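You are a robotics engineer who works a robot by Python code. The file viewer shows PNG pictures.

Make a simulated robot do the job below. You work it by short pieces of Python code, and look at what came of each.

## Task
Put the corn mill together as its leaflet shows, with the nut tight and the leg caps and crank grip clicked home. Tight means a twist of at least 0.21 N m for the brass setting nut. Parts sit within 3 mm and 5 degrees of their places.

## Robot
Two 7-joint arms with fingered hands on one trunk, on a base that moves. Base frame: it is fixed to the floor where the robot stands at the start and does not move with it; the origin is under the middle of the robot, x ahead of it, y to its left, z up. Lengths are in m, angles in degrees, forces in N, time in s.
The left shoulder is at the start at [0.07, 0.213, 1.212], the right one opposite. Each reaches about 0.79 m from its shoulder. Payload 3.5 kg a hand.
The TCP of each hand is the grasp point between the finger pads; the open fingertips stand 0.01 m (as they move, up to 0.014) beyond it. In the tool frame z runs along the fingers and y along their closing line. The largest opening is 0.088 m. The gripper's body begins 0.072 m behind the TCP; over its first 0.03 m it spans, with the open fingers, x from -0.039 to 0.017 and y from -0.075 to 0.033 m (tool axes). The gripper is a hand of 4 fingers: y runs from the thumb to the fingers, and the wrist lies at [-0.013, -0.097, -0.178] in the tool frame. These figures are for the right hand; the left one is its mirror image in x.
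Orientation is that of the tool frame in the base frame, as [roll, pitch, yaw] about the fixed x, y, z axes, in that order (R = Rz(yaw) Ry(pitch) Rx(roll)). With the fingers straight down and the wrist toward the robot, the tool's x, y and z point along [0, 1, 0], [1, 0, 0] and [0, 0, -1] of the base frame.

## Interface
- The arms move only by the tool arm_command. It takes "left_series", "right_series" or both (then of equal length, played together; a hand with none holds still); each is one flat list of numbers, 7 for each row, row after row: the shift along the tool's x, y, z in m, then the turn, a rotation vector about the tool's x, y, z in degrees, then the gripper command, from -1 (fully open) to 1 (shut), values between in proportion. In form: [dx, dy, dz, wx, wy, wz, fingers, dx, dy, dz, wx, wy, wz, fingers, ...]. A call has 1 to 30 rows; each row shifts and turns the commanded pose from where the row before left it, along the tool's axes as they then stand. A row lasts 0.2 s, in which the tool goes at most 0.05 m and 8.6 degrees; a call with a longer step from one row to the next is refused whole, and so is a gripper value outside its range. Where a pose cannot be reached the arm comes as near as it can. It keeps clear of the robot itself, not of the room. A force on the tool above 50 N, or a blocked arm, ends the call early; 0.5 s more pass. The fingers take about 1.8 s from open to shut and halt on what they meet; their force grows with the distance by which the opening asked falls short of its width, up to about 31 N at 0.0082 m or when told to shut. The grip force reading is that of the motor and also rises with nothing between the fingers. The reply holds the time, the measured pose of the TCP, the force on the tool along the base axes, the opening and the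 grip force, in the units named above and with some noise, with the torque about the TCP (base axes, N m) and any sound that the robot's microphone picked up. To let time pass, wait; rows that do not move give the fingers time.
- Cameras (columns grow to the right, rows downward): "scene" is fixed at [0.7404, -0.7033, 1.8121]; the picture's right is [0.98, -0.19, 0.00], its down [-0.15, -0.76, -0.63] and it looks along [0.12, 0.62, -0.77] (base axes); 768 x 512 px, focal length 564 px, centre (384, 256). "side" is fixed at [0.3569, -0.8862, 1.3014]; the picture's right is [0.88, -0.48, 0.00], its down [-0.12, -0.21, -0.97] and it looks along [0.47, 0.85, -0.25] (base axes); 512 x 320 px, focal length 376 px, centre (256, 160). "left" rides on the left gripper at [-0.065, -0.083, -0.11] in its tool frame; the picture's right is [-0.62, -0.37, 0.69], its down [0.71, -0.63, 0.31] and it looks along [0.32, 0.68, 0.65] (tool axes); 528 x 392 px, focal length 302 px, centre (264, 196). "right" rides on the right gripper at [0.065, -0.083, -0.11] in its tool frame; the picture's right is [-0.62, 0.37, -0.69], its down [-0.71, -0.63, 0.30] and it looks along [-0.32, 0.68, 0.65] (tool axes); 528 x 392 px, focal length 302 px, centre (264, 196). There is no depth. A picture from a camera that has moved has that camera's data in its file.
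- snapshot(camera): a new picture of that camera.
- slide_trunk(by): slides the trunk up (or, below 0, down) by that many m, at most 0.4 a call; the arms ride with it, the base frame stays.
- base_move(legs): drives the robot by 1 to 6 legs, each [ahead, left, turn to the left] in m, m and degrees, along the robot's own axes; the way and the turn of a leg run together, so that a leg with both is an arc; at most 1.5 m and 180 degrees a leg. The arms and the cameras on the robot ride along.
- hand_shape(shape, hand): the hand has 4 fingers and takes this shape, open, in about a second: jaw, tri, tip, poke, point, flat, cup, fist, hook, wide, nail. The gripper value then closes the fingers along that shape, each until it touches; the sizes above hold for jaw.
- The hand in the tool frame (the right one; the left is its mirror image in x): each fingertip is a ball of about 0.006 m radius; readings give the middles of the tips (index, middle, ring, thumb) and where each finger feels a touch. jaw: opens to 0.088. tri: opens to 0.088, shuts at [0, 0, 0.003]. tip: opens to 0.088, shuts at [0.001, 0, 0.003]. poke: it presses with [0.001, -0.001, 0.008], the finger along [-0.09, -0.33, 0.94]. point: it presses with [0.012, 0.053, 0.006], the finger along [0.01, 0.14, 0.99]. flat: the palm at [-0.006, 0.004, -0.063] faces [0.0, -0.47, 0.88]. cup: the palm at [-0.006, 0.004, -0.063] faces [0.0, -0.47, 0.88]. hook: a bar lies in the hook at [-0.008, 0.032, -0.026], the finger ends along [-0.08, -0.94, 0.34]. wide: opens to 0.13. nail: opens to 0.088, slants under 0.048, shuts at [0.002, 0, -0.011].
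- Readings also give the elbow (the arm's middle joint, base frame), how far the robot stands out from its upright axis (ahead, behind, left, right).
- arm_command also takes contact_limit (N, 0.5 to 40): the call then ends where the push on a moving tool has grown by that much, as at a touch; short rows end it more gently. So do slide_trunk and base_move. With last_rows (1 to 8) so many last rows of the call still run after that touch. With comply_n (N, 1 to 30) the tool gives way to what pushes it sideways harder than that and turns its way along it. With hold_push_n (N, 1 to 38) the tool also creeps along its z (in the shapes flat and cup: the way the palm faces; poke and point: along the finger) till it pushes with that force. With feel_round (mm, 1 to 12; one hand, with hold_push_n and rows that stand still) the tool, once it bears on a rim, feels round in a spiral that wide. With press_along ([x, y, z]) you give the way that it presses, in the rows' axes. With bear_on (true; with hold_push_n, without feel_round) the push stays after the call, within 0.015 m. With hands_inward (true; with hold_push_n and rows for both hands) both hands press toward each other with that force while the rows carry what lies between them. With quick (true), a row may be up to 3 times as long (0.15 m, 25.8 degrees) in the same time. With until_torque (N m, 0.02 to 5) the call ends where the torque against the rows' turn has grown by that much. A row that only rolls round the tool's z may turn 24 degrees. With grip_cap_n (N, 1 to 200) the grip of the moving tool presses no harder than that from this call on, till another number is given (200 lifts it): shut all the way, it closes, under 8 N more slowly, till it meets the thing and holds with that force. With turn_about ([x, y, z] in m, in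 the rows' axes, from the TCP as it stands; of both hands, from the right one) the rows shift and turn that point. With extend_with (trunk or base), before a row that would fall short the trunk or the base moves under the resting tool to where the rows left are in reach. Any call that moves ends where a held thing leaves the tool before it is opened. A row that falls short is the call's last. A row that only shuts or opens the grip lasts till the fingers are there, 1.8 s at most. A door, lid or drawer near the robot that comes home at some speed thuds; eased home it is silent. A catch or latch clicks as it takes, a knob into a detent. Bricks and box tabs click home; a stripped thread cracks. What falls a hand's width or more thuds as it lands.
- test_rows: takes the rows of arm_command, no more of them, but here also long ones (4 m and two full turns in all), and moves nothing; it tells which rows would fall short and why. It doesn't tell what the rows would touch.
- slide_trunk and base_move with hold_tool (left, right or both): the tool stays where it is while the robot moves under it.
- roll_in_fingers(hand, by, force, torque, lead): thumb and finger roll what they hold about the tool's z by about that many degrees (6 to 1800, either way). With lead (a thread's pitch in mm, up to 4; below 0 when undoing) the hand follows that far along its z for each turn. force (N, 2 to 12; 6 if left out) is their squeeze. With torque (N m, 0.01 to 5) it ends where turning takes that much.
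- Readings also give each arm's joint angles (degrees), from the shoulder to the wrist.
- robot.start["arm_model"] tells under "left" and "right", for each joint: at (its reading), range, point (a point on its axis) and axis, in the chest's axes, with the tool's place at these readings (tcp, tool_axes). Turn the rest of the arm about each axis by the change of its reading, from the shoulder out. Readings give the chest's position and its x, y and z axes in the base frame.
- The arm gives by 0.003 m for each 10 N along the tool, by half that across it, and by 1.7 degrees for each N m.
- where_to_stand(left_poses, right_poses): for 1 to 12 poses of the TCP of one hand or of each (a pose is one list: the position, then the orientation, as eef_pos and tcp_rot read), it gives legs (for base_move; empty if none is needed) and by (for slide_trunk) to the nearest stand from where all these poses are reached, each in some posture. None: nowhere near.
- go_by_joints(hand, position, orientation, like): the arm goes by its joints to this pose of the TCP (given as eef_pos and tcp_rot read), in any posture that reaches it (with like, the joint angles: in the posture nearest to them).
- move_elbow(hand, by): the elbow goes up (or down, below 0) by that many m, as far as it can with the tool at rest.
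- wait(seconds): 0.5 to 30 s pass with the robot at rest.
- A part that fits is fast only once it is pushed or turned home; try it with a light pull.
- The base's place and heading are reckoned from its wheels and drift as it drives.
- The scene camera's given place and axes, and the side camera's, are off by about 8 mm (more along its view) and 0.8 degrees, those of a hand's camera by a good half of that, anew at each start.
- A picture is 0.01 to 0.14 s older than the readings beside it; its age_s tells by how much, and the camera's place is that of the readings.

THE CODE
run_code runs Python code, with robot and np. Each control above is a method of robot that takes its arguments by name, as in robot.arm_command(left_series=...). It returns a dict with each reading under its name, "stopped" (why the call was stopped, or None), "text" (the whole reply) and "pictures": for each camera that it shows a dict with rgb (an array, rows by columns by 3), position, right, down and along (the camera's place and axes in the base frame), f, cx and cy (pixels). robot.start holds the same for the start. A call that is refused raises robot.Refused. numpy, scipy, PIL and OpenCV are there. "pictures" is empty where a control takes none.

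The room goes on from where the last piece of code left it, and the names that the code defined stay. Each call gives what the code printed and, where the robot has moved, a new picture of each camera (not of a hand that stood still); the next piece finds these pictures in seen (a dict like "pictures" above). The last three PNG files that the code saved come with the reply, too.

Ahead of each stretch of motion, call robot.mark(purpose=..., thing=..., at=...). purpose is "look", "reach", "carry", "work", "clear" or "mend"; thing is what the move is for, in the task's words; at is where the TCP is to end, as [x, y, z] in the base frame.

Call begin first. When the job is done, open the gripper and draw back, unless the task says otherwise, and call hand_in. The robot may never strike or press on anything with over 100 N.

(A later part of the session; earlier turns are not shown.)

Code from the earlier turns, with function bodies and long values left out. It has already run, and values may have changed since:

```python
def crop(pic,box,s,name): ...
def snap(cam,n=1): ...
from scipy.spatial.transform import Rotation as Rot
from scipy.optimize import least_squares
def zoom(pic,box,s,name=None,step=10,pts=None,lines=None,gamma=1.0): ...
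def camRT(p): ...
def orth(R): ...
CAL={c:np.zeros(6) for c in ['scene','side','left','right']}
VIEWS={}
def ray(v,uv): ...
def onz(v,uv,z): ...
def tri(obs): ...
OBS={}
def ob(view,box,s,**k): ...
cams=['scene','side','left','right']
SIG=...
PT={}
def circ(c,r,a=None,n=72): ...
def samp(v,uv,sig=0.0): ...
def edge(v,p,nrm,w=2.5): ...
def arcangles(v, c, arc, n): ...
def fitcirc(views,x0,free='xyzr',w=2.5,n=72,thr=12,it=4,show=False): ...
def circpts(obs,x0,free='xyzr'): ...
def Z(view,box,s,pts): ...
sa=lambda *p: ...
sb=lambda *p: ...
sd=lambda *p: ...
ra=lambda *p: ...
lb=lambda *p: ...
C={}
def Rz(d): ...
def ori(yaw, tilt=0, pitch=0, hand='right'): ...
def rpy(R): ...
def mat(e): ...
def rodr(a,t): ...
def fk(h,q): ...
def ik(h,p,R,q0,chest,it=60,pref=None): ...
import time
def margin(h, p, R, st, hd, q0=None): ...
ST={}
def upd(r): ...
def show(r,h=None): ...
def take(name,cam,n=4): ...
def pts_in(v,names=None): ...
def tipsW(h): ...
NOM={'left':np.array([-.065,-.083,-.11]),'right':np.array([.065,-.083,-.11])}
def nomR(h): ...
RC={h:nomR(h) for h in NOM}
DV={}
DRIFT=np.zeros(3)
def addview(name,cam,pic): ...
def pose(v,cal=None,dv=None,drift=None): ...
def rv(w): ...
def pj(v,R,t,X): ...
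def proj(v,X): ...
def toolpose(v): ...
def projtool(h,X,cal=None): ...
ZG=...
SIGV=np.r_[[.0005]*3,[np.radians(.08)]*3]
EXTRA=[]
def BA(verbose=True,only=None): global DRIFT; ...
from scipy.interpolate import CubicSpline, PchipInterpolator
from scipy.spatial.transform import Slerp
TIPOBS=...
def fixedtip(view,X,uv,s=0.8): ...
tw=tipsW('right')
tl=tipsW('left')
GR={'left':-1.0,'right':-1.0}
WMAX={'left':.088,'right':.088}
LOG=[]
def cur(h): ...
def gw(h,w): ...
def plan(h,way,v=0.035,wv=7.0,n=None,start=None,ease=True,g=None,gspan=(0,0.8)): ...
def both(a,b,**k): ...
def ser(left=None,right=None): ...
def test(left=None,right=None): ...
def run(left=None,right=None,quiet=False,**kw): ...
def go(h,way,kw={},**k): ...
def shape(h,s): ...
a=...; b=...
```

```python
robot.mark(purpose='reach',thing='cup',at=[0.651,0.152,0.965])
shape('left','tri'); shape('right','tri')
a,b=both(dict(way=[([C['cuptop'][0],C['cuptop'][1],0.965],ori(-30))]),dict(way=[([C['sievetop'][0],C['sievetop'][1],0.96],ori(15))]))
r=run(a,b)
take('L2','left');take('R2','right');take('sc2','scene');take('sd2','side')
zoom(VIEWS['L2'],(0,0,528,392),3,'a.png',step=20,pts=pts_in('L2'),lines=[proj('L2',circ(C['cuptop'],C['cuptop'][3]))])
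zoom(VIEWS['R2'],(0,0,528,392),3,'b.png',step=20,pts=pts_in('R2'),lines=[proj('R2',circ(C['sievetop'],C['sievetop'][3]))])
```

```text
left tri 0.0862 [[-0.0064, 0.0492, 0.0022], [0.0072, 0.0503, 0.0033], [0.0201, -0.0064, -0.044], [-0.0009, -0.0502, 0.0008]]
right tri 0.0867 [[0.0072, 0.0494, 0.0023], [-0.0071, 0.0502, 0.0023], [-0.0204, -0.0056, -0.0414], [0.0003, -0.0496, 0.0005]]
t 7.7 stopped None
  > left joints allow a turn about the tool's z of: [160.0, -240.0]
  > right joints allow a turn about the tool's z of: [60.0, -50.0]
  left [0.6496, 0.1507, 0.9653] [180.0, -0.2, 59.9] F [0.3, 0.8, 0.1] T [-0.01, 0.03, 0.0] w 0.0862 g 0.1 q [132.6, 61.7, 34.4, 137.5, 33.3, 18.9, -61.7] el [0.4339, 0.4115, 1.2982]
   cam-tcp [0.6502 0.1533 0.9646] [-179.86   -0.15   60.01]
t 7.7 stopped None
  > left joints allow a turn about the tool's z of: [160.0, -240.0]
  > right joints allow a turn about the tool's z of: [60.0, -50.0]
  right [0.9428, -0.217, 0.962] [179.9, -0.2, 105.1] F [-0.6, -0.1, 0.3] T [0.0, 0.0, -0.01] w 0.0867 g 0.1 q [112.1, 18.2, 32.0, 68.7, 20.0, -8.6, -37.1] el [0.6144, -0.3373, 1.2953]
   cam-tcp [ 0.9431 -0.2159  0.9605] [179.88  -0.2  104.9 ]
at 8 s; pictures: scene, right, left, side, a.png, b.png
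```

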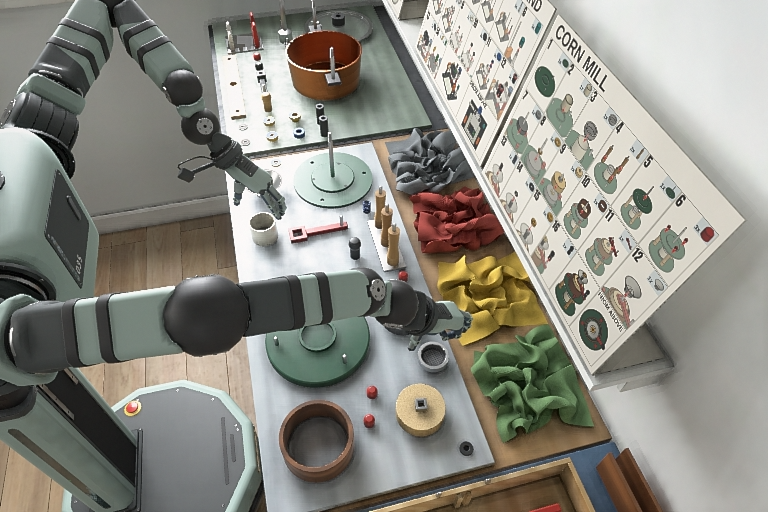

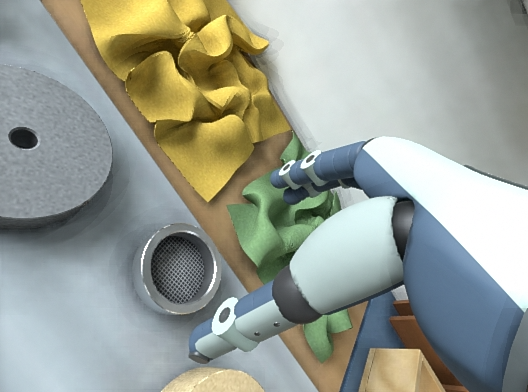

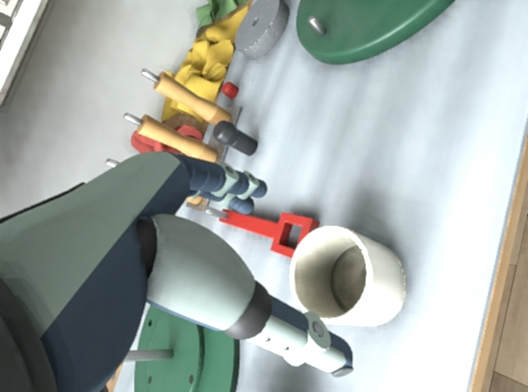

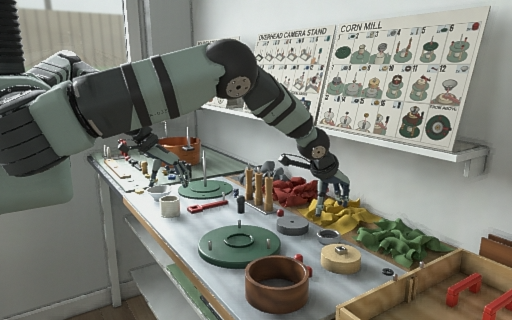

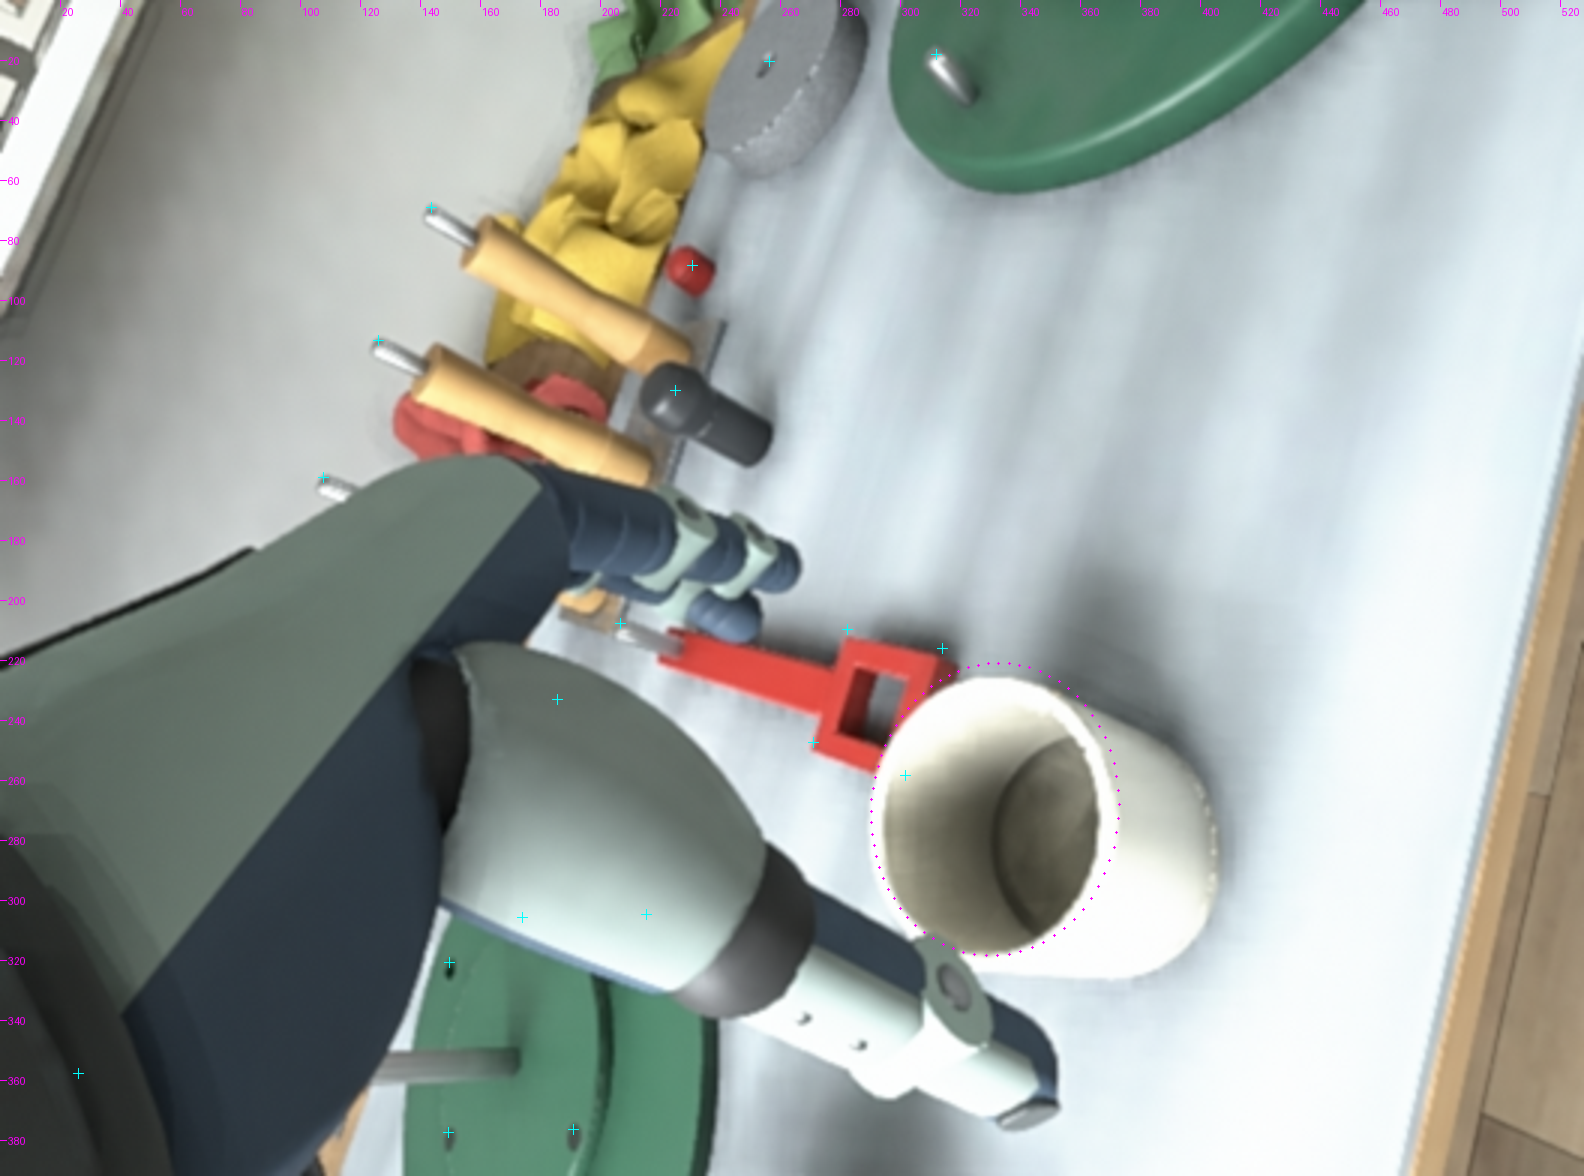

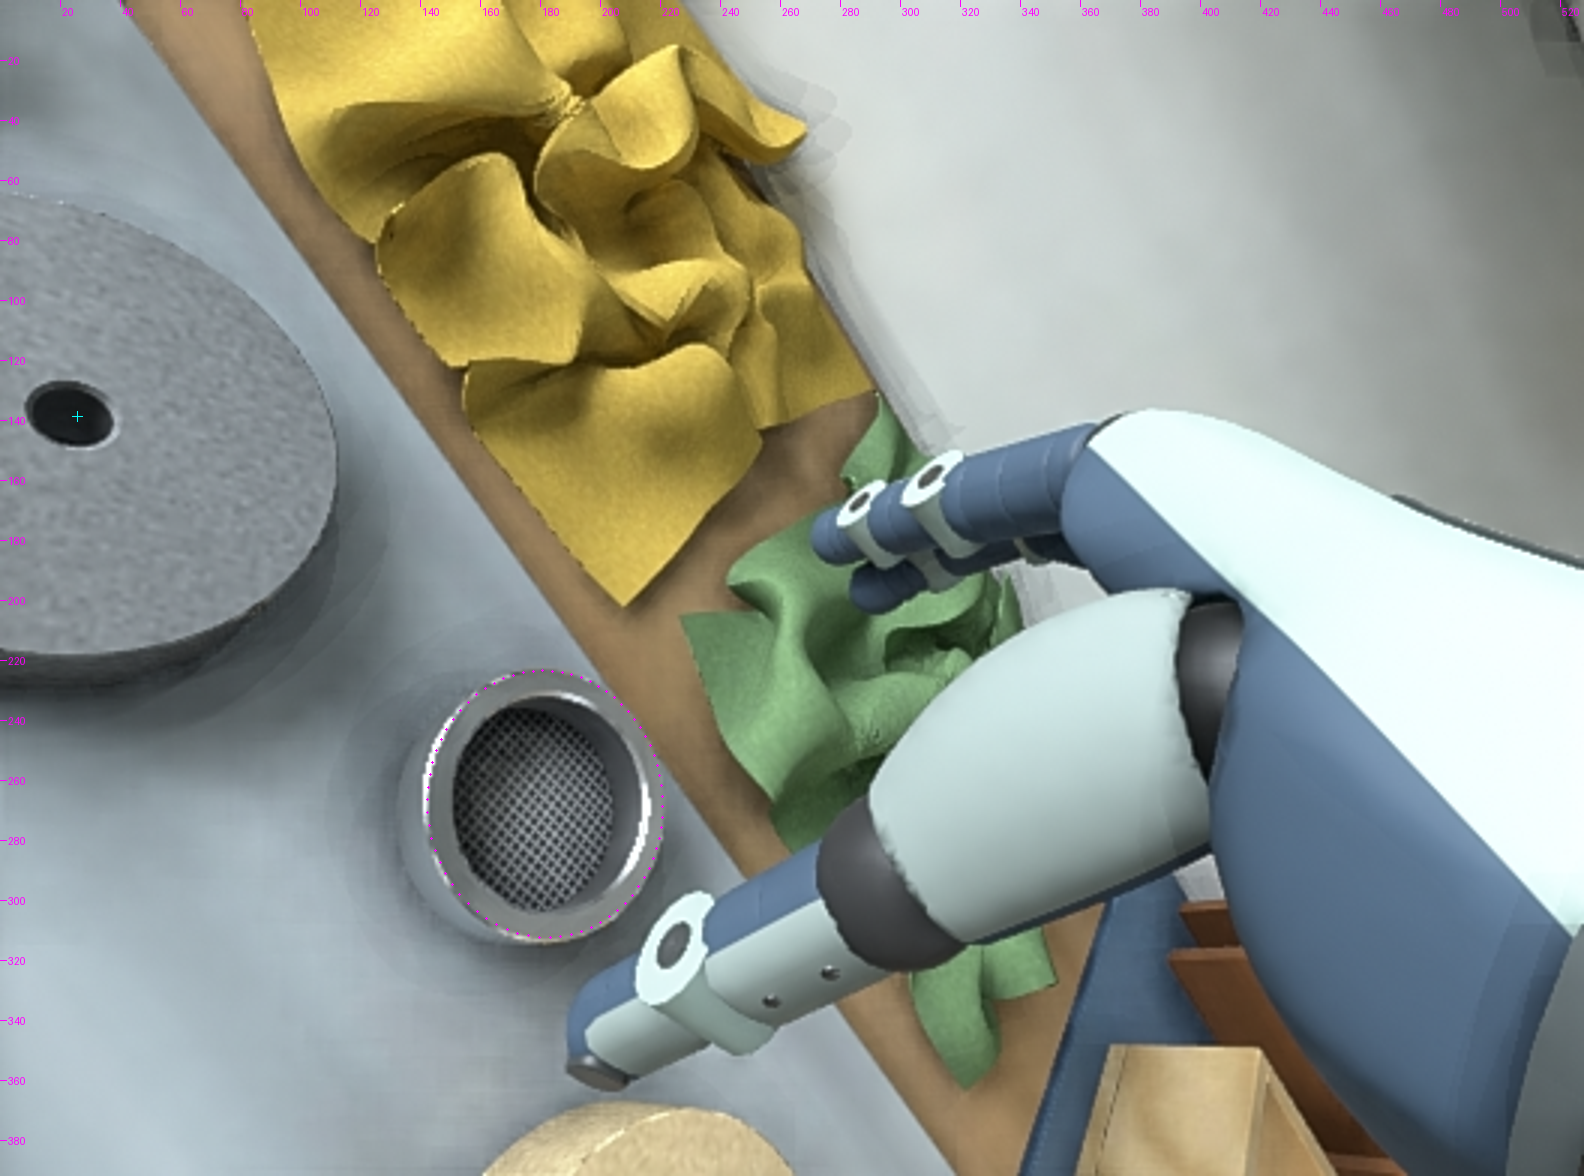

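```python
ob('L2',(0,0),3,pinA=(935,60),bed=(765,64),cap1=(690,271),leg3=(432,215),leg2=(380,349),leg1=(325,487),grip=(674,398),cpin=(622,634),ckA=(848,637),ckD=(812,749),h2=(449,971),s2=(449,1140),s3=(573,1137))
ob('R2',(0,0),3,bed=(71,414),y1=(625,607),g1=(680,616),y2=(878,391),y3=(806,128))
ob('R1',(0,0),4,y1=(767,737),g1=(811,733),y2=(944,512),y3=(851,316))
ob('right0',(100,0),6,y1=(967,735),g1=(1001,741),y2=(1090,516),y3=(1003,279))
ob('scene0',(250,265),6,y1=(1280,486),g1=(1343,516))
BA()
C['cuptop']=fitcirc({'L2':[(60,260)],'left0':[(90,270)],'sd2':[(100,260)]},C['cuptop']+[0,.002,0,0],show=True,w=4)
C['sievetop']=fitcirc({'R2':[(80,280)],'R1':[(80,280)],'scene0':[(90,270)],'right0':[(90,270)]},C['sievetop'],show=True,w=3)
print('ring',fitcirc({'R1':[(60,200)],'right0':[(-70,70)]},[.7357,-.1315,.891,.0365],show=True))
zoom(VIEWS['L2'],(280,210,420,340),8,'a.png',lines=[proj('L2',circ(C['cuptop'],C['cuptop'][3])),proj('L2',circ([*C['cuptop'][:2],.8705],C['cuptop'][3]))])
zoom(VIEWS['R2'],(120,210,240,330),8,'b.png',lines=[proj('R2',circ(C['sievetop'],C['sievetop'][3]))])
zoom(VIEWS['sd2'],(290,215,370,260),14,'c.png',lines=[proj('sd2',circ(C['sievetop'],C['sievetop'][3])),proj('sd2',circ([*C['sievetop'][:2],.8705],C['sievetop'][3]))])
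```

```text
cost 49.41416261291373 184 drift [ 0.0013  0.0003 -0.0021]
scene [ -0.7   4.1 -11.1] [ 0.15  0.67 -0.57] +- [3.5 3.1 2.6]
side [ 3.2 -4.   8.9] [-0.19  0.46  0.41] +- [2.6 2.5 3. ]
left [-3.3 -2.4 -3.4] [0.37 0.08 0.13] +- [0.8 0.8 1.4]
right [-1.1  2.3 -3. ] [-0.13 -0.39 -0.22] +- [0.8 0.8 1.4]
pinA [ 0.7711 -0.0604  0.9069] [1.2 0.8 1.1] {}
pinB [ 0.6583 -0.1347  0.9071] [1.1 1.  1.1] {}
pinC [ 0.7783 -0.1963  0.9071] [1.2 0.9 1.1] {'right0': [0.8, -0.5]}
bed [ 0.9058 -0.1083  0.8924] [1.2 0.8 1.2] {}
cap1 [ 0.9287 -0.0159  0.8782] [1.3 0.8 1.2] {}
cap2 [ 0.8175 -0.2619  0.8781] [1.3 1.  1.3] {}
cap3 [ 0.8032 -0.3145  0.8781] [1.4 1.1 1.3] {}
run [ 0.8945 -0.3132  0.9079] [1.4 1.  1.4] {}
bw [ 0.9579 -0.3904  0.8731] [1.8 1.6 2.1] {}
h1 [0.7802 0.3754 0.8787] [1.6 1.4 1.6] {}
h2 [0.9019 0.3159 0.8786] [1.7 1.2 1.6] {}
h3 [0.7893 0.2404 0.8787] [1.4 1.  1.6] {}
sp [0.8238 0.3106 1.0143] [1.5 1.2 1.5] {'left0': [0.8, -0.1]}
nut [0.6128 0.3877 0.885 ] [1.6 1.7 2.4] {}
wash [0.6915 0.3948 0.8746] [1.7 1.7 2.3] {}
hop [0.659  0.2949 0.8851] [1.5 1.3 2.1] {}
cpin [0.8224 0.1515 0.9084] [1.3 0.8 1.3] {}
leg1 [0.9084 0.1397 0.9944] [1.3 0.8 1.1] {}
leg2 [0.912  0.0849 0.9944] [1.3 0.8 1.1] {'side0': [0.1, 0.7]}
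leg3 [0.9151 0.0301 0.9944] [1.3 0.7 1.1] {}
spring [0.8874 0.1927 0.8843] [1.5 1.  1.6] {}
grip [0.8389 0.0639 0.9131] [1.3 0.7 1.2] {}
s1 [0.8495 0.2707 0.8858] [1.5 1.1 1.5] {}
s2 [0.8443 0.352  0.8858] [1.6 1.3 1.5] {}
s3 [0.777  0.3068 0.8858] [1.4 1.1 1.5] {}
ckA [0.7427 0.1267 0.8816] [1.2 0.7 1.3] {}
ckB [0.7056 0.1236 0.8817] [1.2 0.8 1.4] {}
ckC [0.7027 0.1598 0.8818] [1.2 0.9 1.4] {}
ckD [0.7399 0.1623 0.8818] [1.2 0.8 1.3] {}
y1 [ 1.0108 -0.191   0.8616] [1.7 0.9 1.7] {}
g1 [ 1.0296 -0.2032  0.8592] [1.7 1.  1.7] {}
y2 [ 1.1937 -0.1732  0.8608] [5.2 1.3 3.5] {'R2': [-0.6, -0.1]}
y3 [ 1.1794 -0.0734  0.899 ] [3.1 1.3 2.1] {}
fit [0.6544 0.1532 0.9186 0.0273] n 91 med 0.29
fit [ 0.9482 -0.2176  0.8808  0.0309] n 107 med 0.27
fit [ 0.7348 -0.1307  0.8936  0.036 ] n 54 med 0.21
ring [ 0.7348 -0.1307  0.8936  0.036 ]
at 8 s; pictures: a.png, b.png, c.png
```

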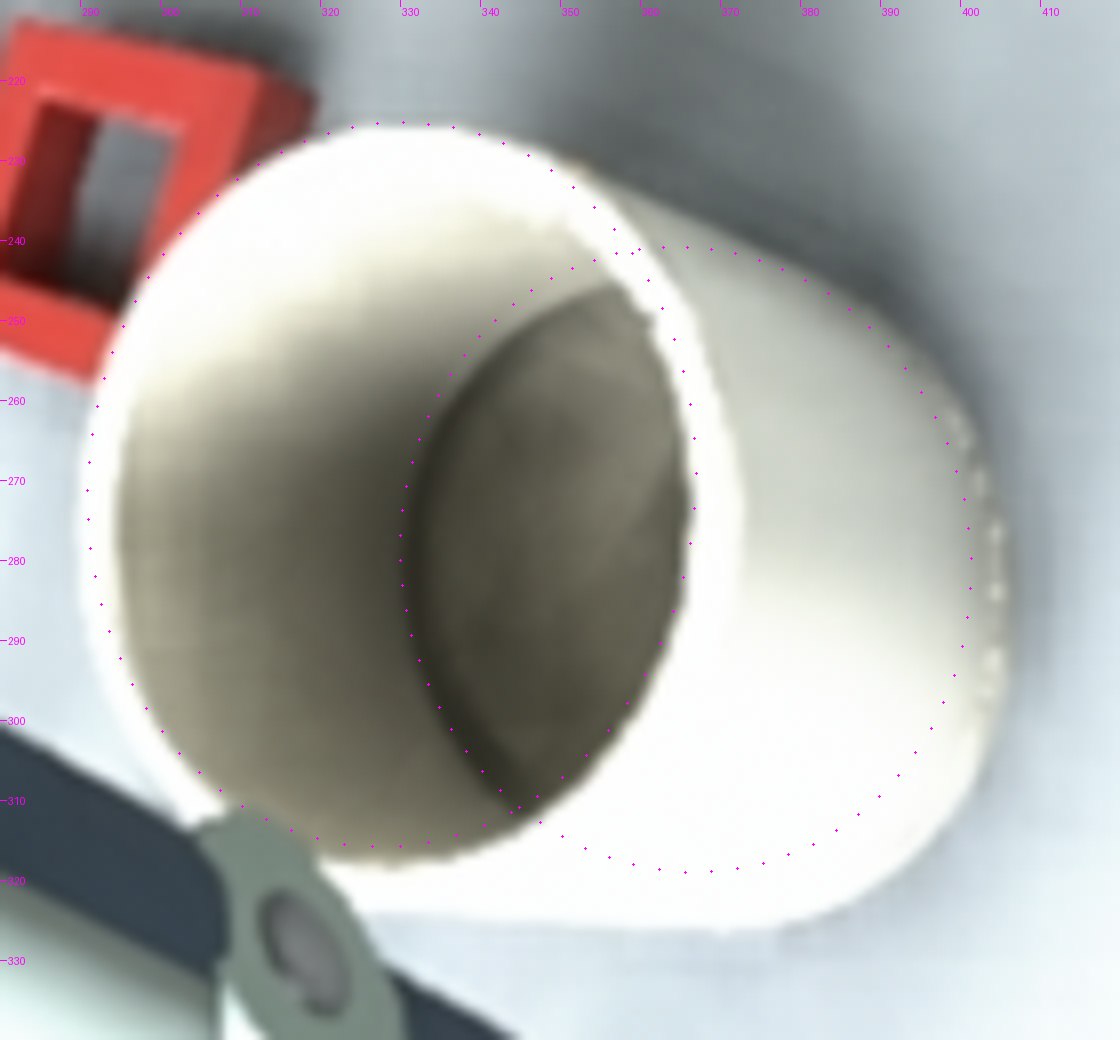

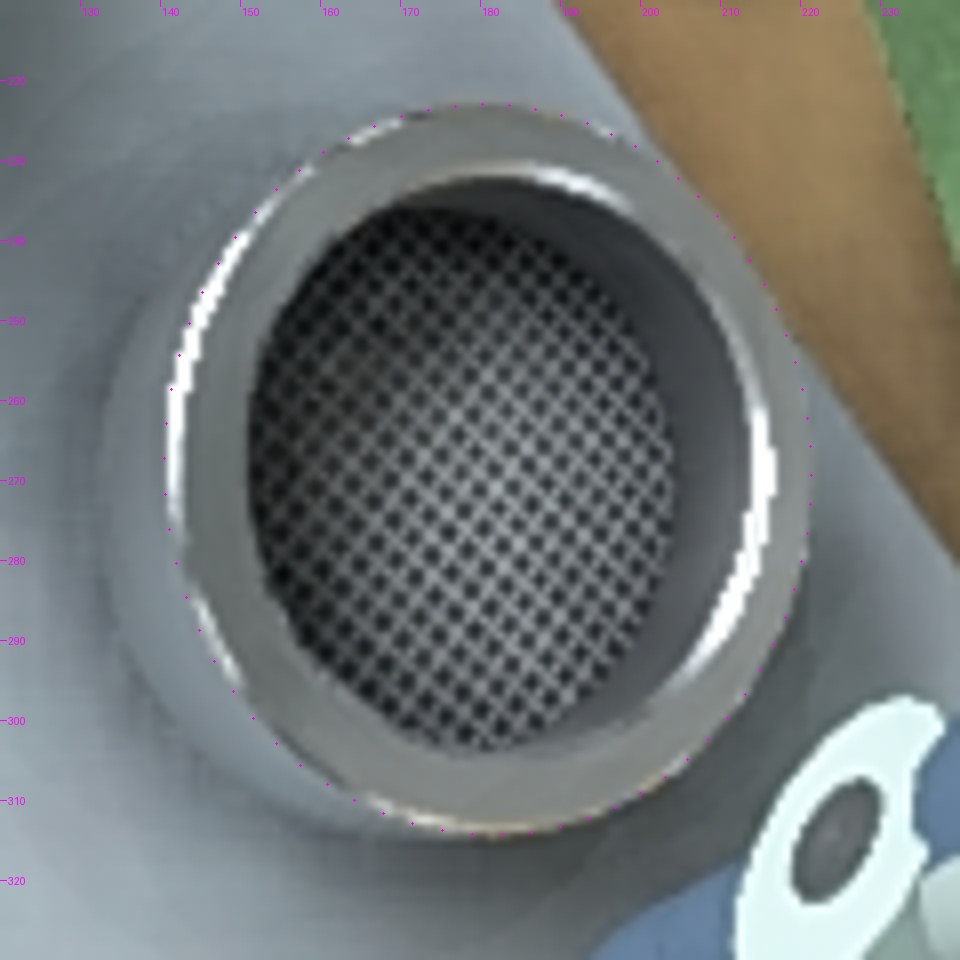

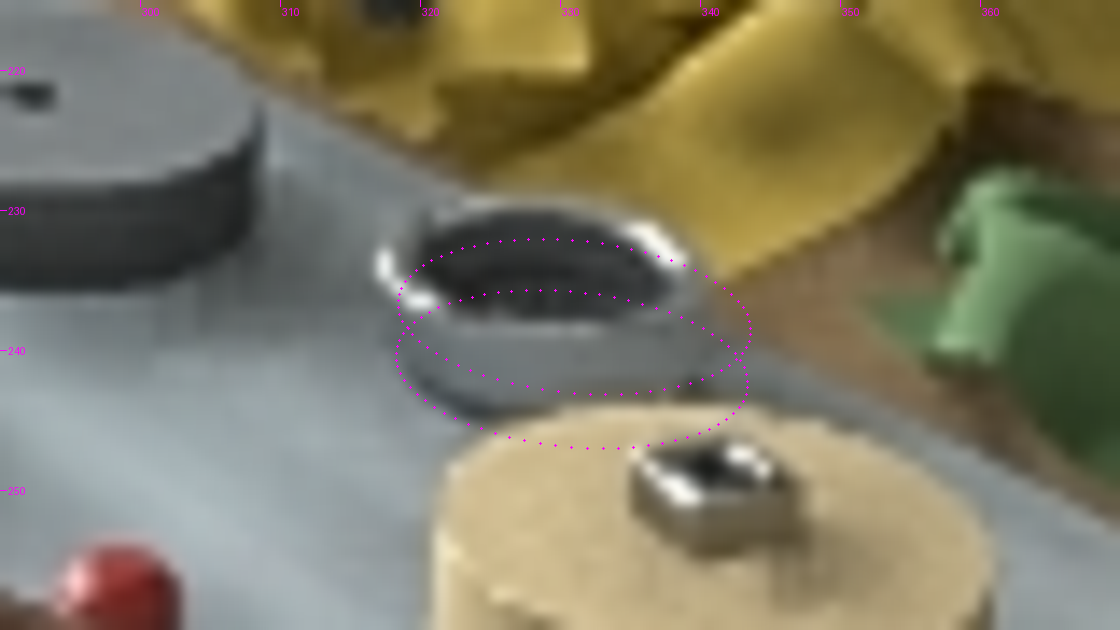

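```python
C['cuptop']=circpts(Z('L2',(280,210),8,[(77,490),(400,125),(743,500),(225,185),(125,300),(690,330)])+sb((173,715),(265,645),(356,705),(262,783))+lb((887,400),(1035,267),(1134,350),(975,497))+sd((176,385),(240,362),(298,380),(235,402)),[.64,.16,.92,.028])
C['cupin']=circpts(Z('L2',(280,210),8,[(117,530),(385,870),(692,490),(200,785),(600,770),(650,320)]),C['cuptop'],'xyr')
C['sievetop']=circpts(Z('R2',(120,210),8,[(165,430),(480,103),(811,460),(490,835),(235,690),(720,720),(700,200),(270,200)])+sa((1007,535),(1098,459),(1193,540),(1100,624))+sd((1122,595),(1190,567),(1262,597),(1192,622)),[.95,-.2,.89,.028])
C['cupbot']=circpts(Z('L2',(280,210),8,[(1008,600),(950,380),(870,280),(985,790),(880,895),(740,930)]),[*C['cuptop'][:2],.87,C['cuptop'][3]],'zr')
C['ringtop']=circpts(sa((296,430),(410,322),(520,410),(400,514))+ra((362,960),(465,865),(620,1020),(520,1122))+sd((565,630),(660,588),(745,628),(655,668))+Z('R1',(0,0),4,[(172,1150),(20,1015),(130,1060),(60,1305)]),[.736,-.128,.89,.033])
C['ringin']=circpts(sa((307,425),(410,333),(505,410),(400,506))+ra((389,960),(465,885),(594,1020),(520,1100))+Z('R1',(0,0),4,[(139,1150),(20,1047),(110,1085),(50,1280)]),C['ringtop'],'xyr')
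for k in ['cuptop','cupin','cupbot','sievetop','ringtop','ringin']: print(k,C[k])
print(np.mean([PT[k] for k in('pinA','pinB','pinC')],0))
```

```text
cuptop [0.6519 0.1542 0.92   0.0289]
cupin [0.651  0.1553 0.92   0.0255]
cupbot [0.6519 0.1542 0.8742 0.0305]
sievetop [ 0.9425 -0.2153  0.8907  0.0288]
ringtop [ 0.736  -0.1313  0.8908  0.0359]
ringin [ 0.7354 -0.1313  0.8908  0.0303]
[ 0.7359 -0.1305  0.9071]
at 8 s; pictures: none, as the robot has not moved
```

```python
def hold(g,n=1): return np.array([[0,0,0,0,0,0,g]]*n,float)
def cat(*a): return np.vstack(a)
tgt=[0.6516,0.1545,0.903]
robot.mark(purpose='reach',thing='cup',at=tgt)
rows=cat(plan('left',[(tgt,ori(-30))],v=0.022,g=gw('left',0.076)),hold(1))
r=run(left=rows,grip_cap_n=14)
print(r['left_fingertips']); print([l for l in r['text'].split('\n') if 'touch' in l])
take('L3','left')
zoom(VIEWS['L3'],(130,110,430,392),4,'a.png',lines=[proj('L3',circ(C['cuptop'],C['cuptop'][3])),proj('L3',circ([*C['cuptop'][:2],.8705],C['cuptop'][3]))])
```

```text
t 10.6 stopped None
  > left joints allow a turn about the tool's z of: [160.0, -20.0]
  left [0.6506, 0.1532, 0.9046] [180.0, -0.2, 59.9] F [-0.7, 0.2, 0.5] T [0.02, -0.01, -0.02] w 0.0514 g 13.7 q [118.9, 59.9, 32.1, 132.6, 20.8, 25.8, -72.1] el [0.4567, 0.4062, 1.2684]
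   cam-tcp [0.6508 0.1536 0.9029] [-179.85   -0.14   59.85]
[[-0.0071, 0.0295, 0.0024], [0.007, 0.0319, 0.0032], [0.0208, -0.0055, -0.0474], [0.0, -0.0337, 0.0029]]
['left_touch: [[-0.0069, 0.0262, 0.0034], [0.0061, 0.0268, 0.0033], -, [-0.0002, -0.0304, 0.0029]]']
at 11 s; pictures: scene, left, side, a.png
```

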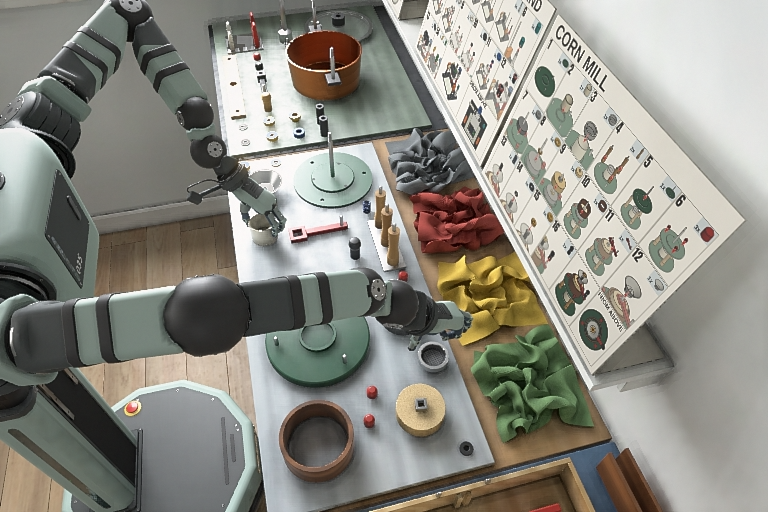

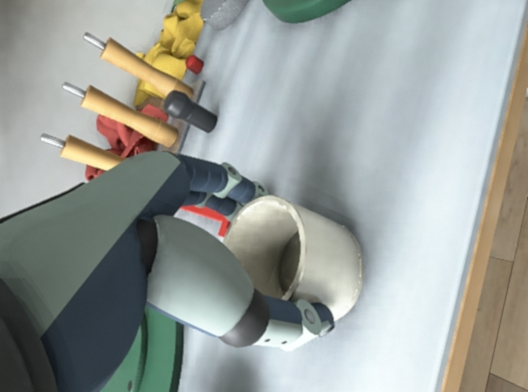

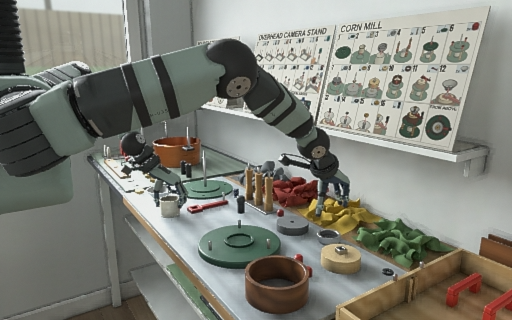

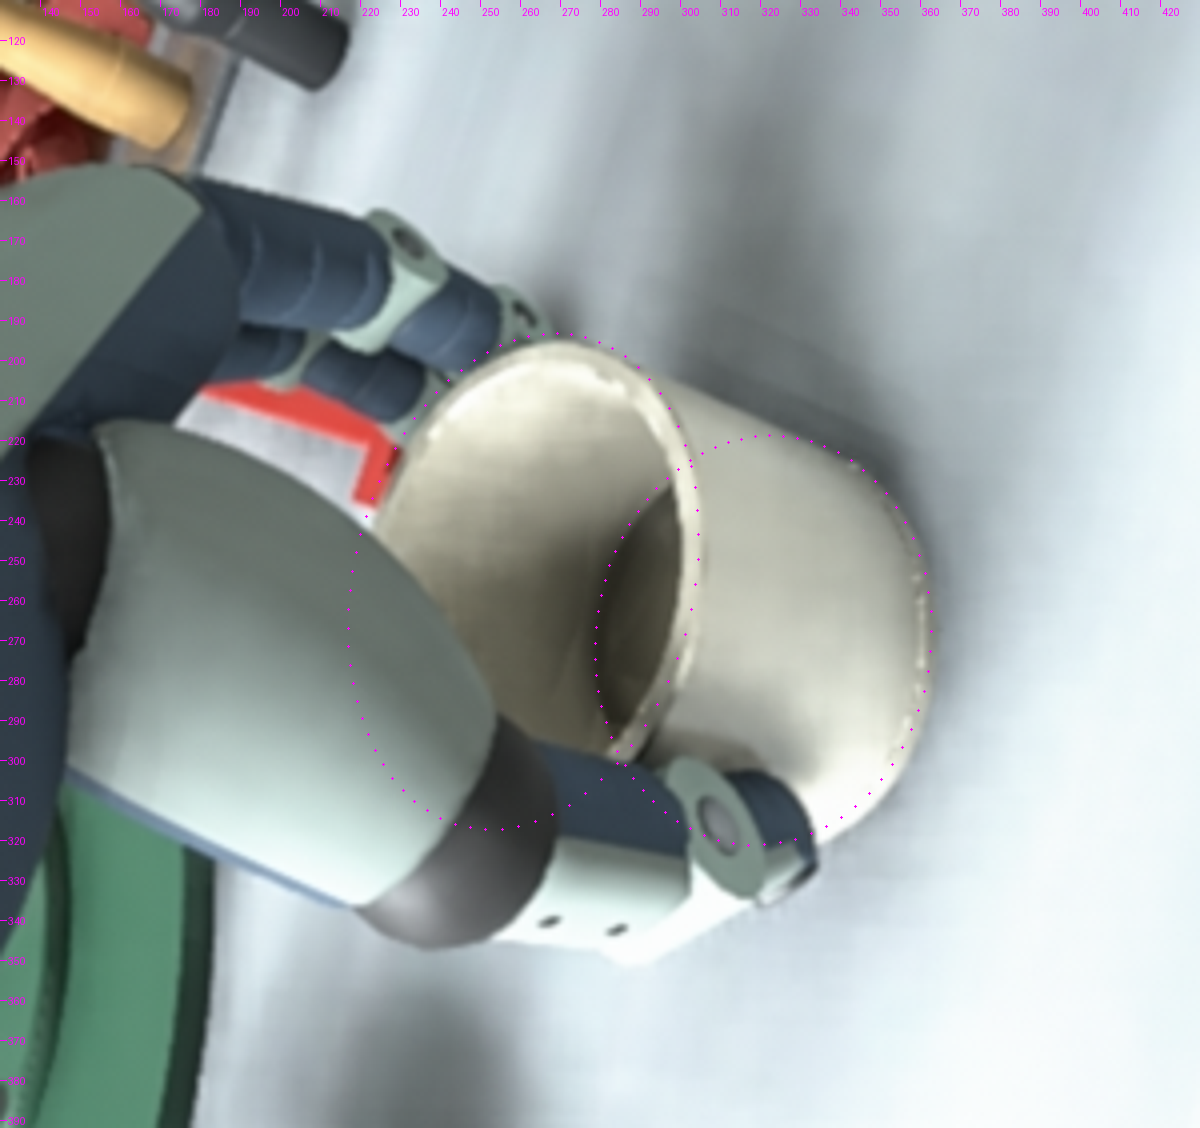

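```python
M=np.array([0.7358,-0.131])
robot.mark(purpose='carry',thing='cup',at=[M[0],M[1],0.918])
R=ori(-30); off=R@np.array([0,-0.0016,0])
rows=plan('left',[([0.656,0.135,0.955],None),([0.722,-0.085,0.968],None),([M[0]-off[0],M[1]-off[1],0.936],R)],v=0.032)
test(left=rows); r=run(left=rows)
take('L4','left');take('sd4','side');take('sc4','scene')
p,R=cur('left'); cb=p+R@np.array([0,-0.0016,0.033])
zoom(VIEWS['L4'],(130,30,528,392),3.5,'a.png',step=20,pts=pts_in('L4'),lines=[proj('L4',circ(C['ringin'],C['ringin'][3])),proj('L4',circ(C['ringin'],C['ringtop'][3])),proj('L4',circ(cb,.0289))])
zoom(VIEWS['sd4'],(190,180,290,270),10,'b.png',lines=[proj('sd4',circ(C['ringin'],C['ringin'][3])),proj('sd4',circ(cb,.0289))])
```

```text
TEST every row is in reach
left fingertips at the last pose, as now bent (base frame): [[0.761, -0.154, 0.937], [0.769, -0.142, 0.937], [0.744, -0.111, 0.988], [0.709, -0.116, 0.936]]
t 14.3 stopped None
  > left joints allow a turn about the tool's z of: [130.0, -50.0]
  left [0.7407, -0.1357, 0.9394] [179.6, 0.1, 59.8] F [0.2, 1.0, -1.1] T [-0.02, -0.02, 0.0] w 0.0509 g 14.3 q [112.1, -2.7, 55.8, 99.0, 38.0, 18.3, -22.6] el [0.5976, 0.1323, 1.3077]
   cam-tcp [ 0.7404 -0.1342  0.9381] [179.7    0.21  59.93]
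at 14 s; pictures: scene, left, side, a.png, b.png
```

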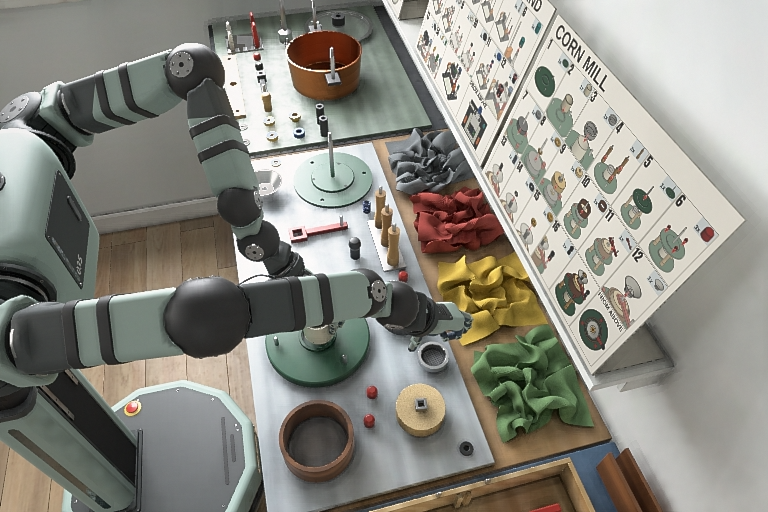

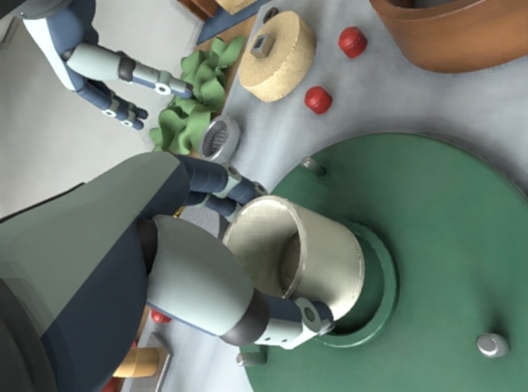

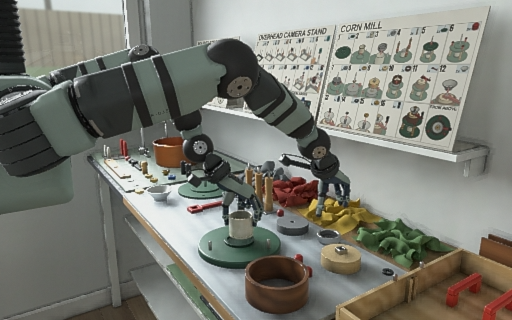

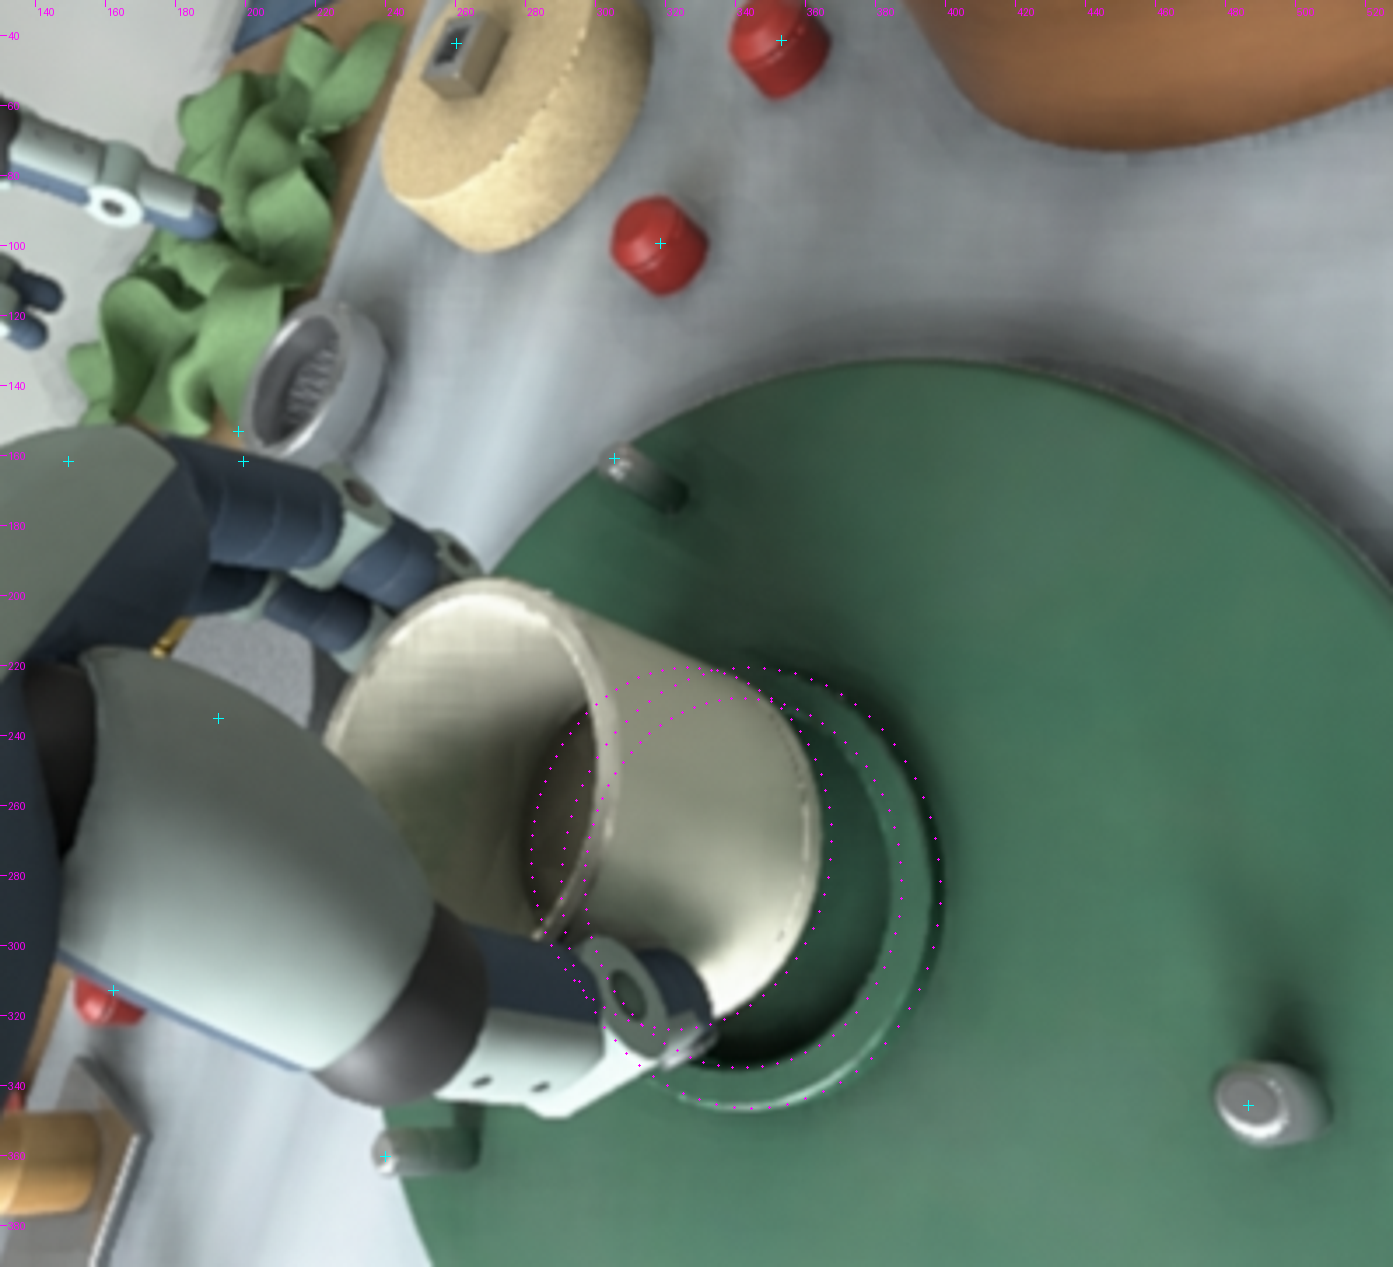

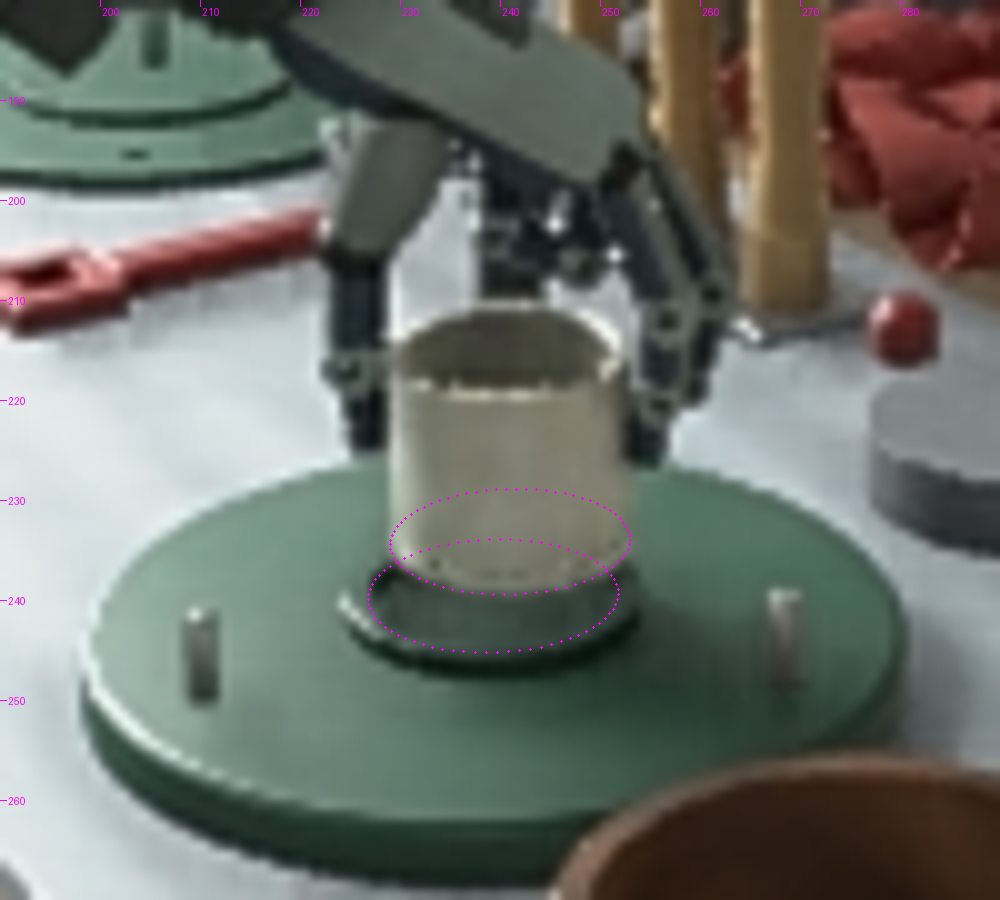

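```python
import re,ast
def tq(h,rows):
    r=robot.test_rows(**ser(**{h:rows}))
    m=re.search(h+r' fingertips at the last pose.*?: (\[\[.*\]\])',r['text'])
    return (np.array(ast.literal_eval(m.group(1))) if m else None),r['text']
t0=time.time()
for row in ([0,0,0,0,0,0,1],[0,0,-.1,0,0,0,1],[0,1.,0,0,0,0,1],[1.,0,0,0,0,0,1]):
    print(tq('left',[row])[1]); print(time.time()-t0)
print(tipsW('left'))
p,R=cur('left'); print(p+np.array(ST['left_fingertips'])@R.T)
print(robot.test_rows(left_series=[0,0,0,0,0,0,1]).keys())
```

```text
every row is in reach
left fingertips at the last pose, as now bent (base frame): [[0.761, -0.154, 0.937], [0.768, -0.142, 0.937], [0.746, -0.112, 0.994], [0.709, -0.116, 0.936]]
0.13346338272094727
every row is in reach
left fingertips at the last pose, as now bent (base frame): [[0.761, -0.153, 1.037], [0.768, -0.141, 1.037], [0.745, -0.112, 1.094], [0.709, -0.115, 1.036]]
0.29384541511535645
left hand would fall short: row 1 (row 1: the arm would meet the other arm; short by 0.87 m and 0.0 degrees; no clear posture reaches the last pose from here; with extend_with the robot looks for a place from which the rows are in reach)
left fingertips at the last pose, as now bent (base frame): [[1.629, -0.651, 0.944], [1.636, -0.639, 0.944], [1.613, -0.609, 1.001], [1.577, -0.613, 0.943]]
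1.5769898891448975
left hand would fall short: row 1 (row 1: the arm is stretched; short by 0.558 m and 0.0 degrees; no clear posture reaches the last pose from here; it does with the base 0.424 m ahead and 0.424 to the left; with extend_with the robot looks for a place from which the rows are in reach)
left fingertips at the last pose, as now bent (base frame): [[1.259, 0.714, 0.935], [1.266, 0.726, 0.935], [1.243, 0.755, 0.991], [1.207, 0.752, 0.934]]
2.726576089859009
[[ 0.7626 -0.1567  0.9372]
 [ 0.7712 -0.1456  0.9369]
 [ 0.7473 -0.1153  0.993 ]
 [ 0.7116 -0.1188  0.9363]]
[[ 0.7624 -0.1551  0.9359]
 [ 0.7709 -0.144   0.9355]
 [ 0.747  -0.1138  0.9917]
 [ 0.7112 -0.1173  0.935 ]]
dict_keys(['stopped', 'text', 'every row is in reach', 'left fingertips at the last pose, as now bent (base frame)', 'pictures'])
at 14 s; pictures: scene, side
```

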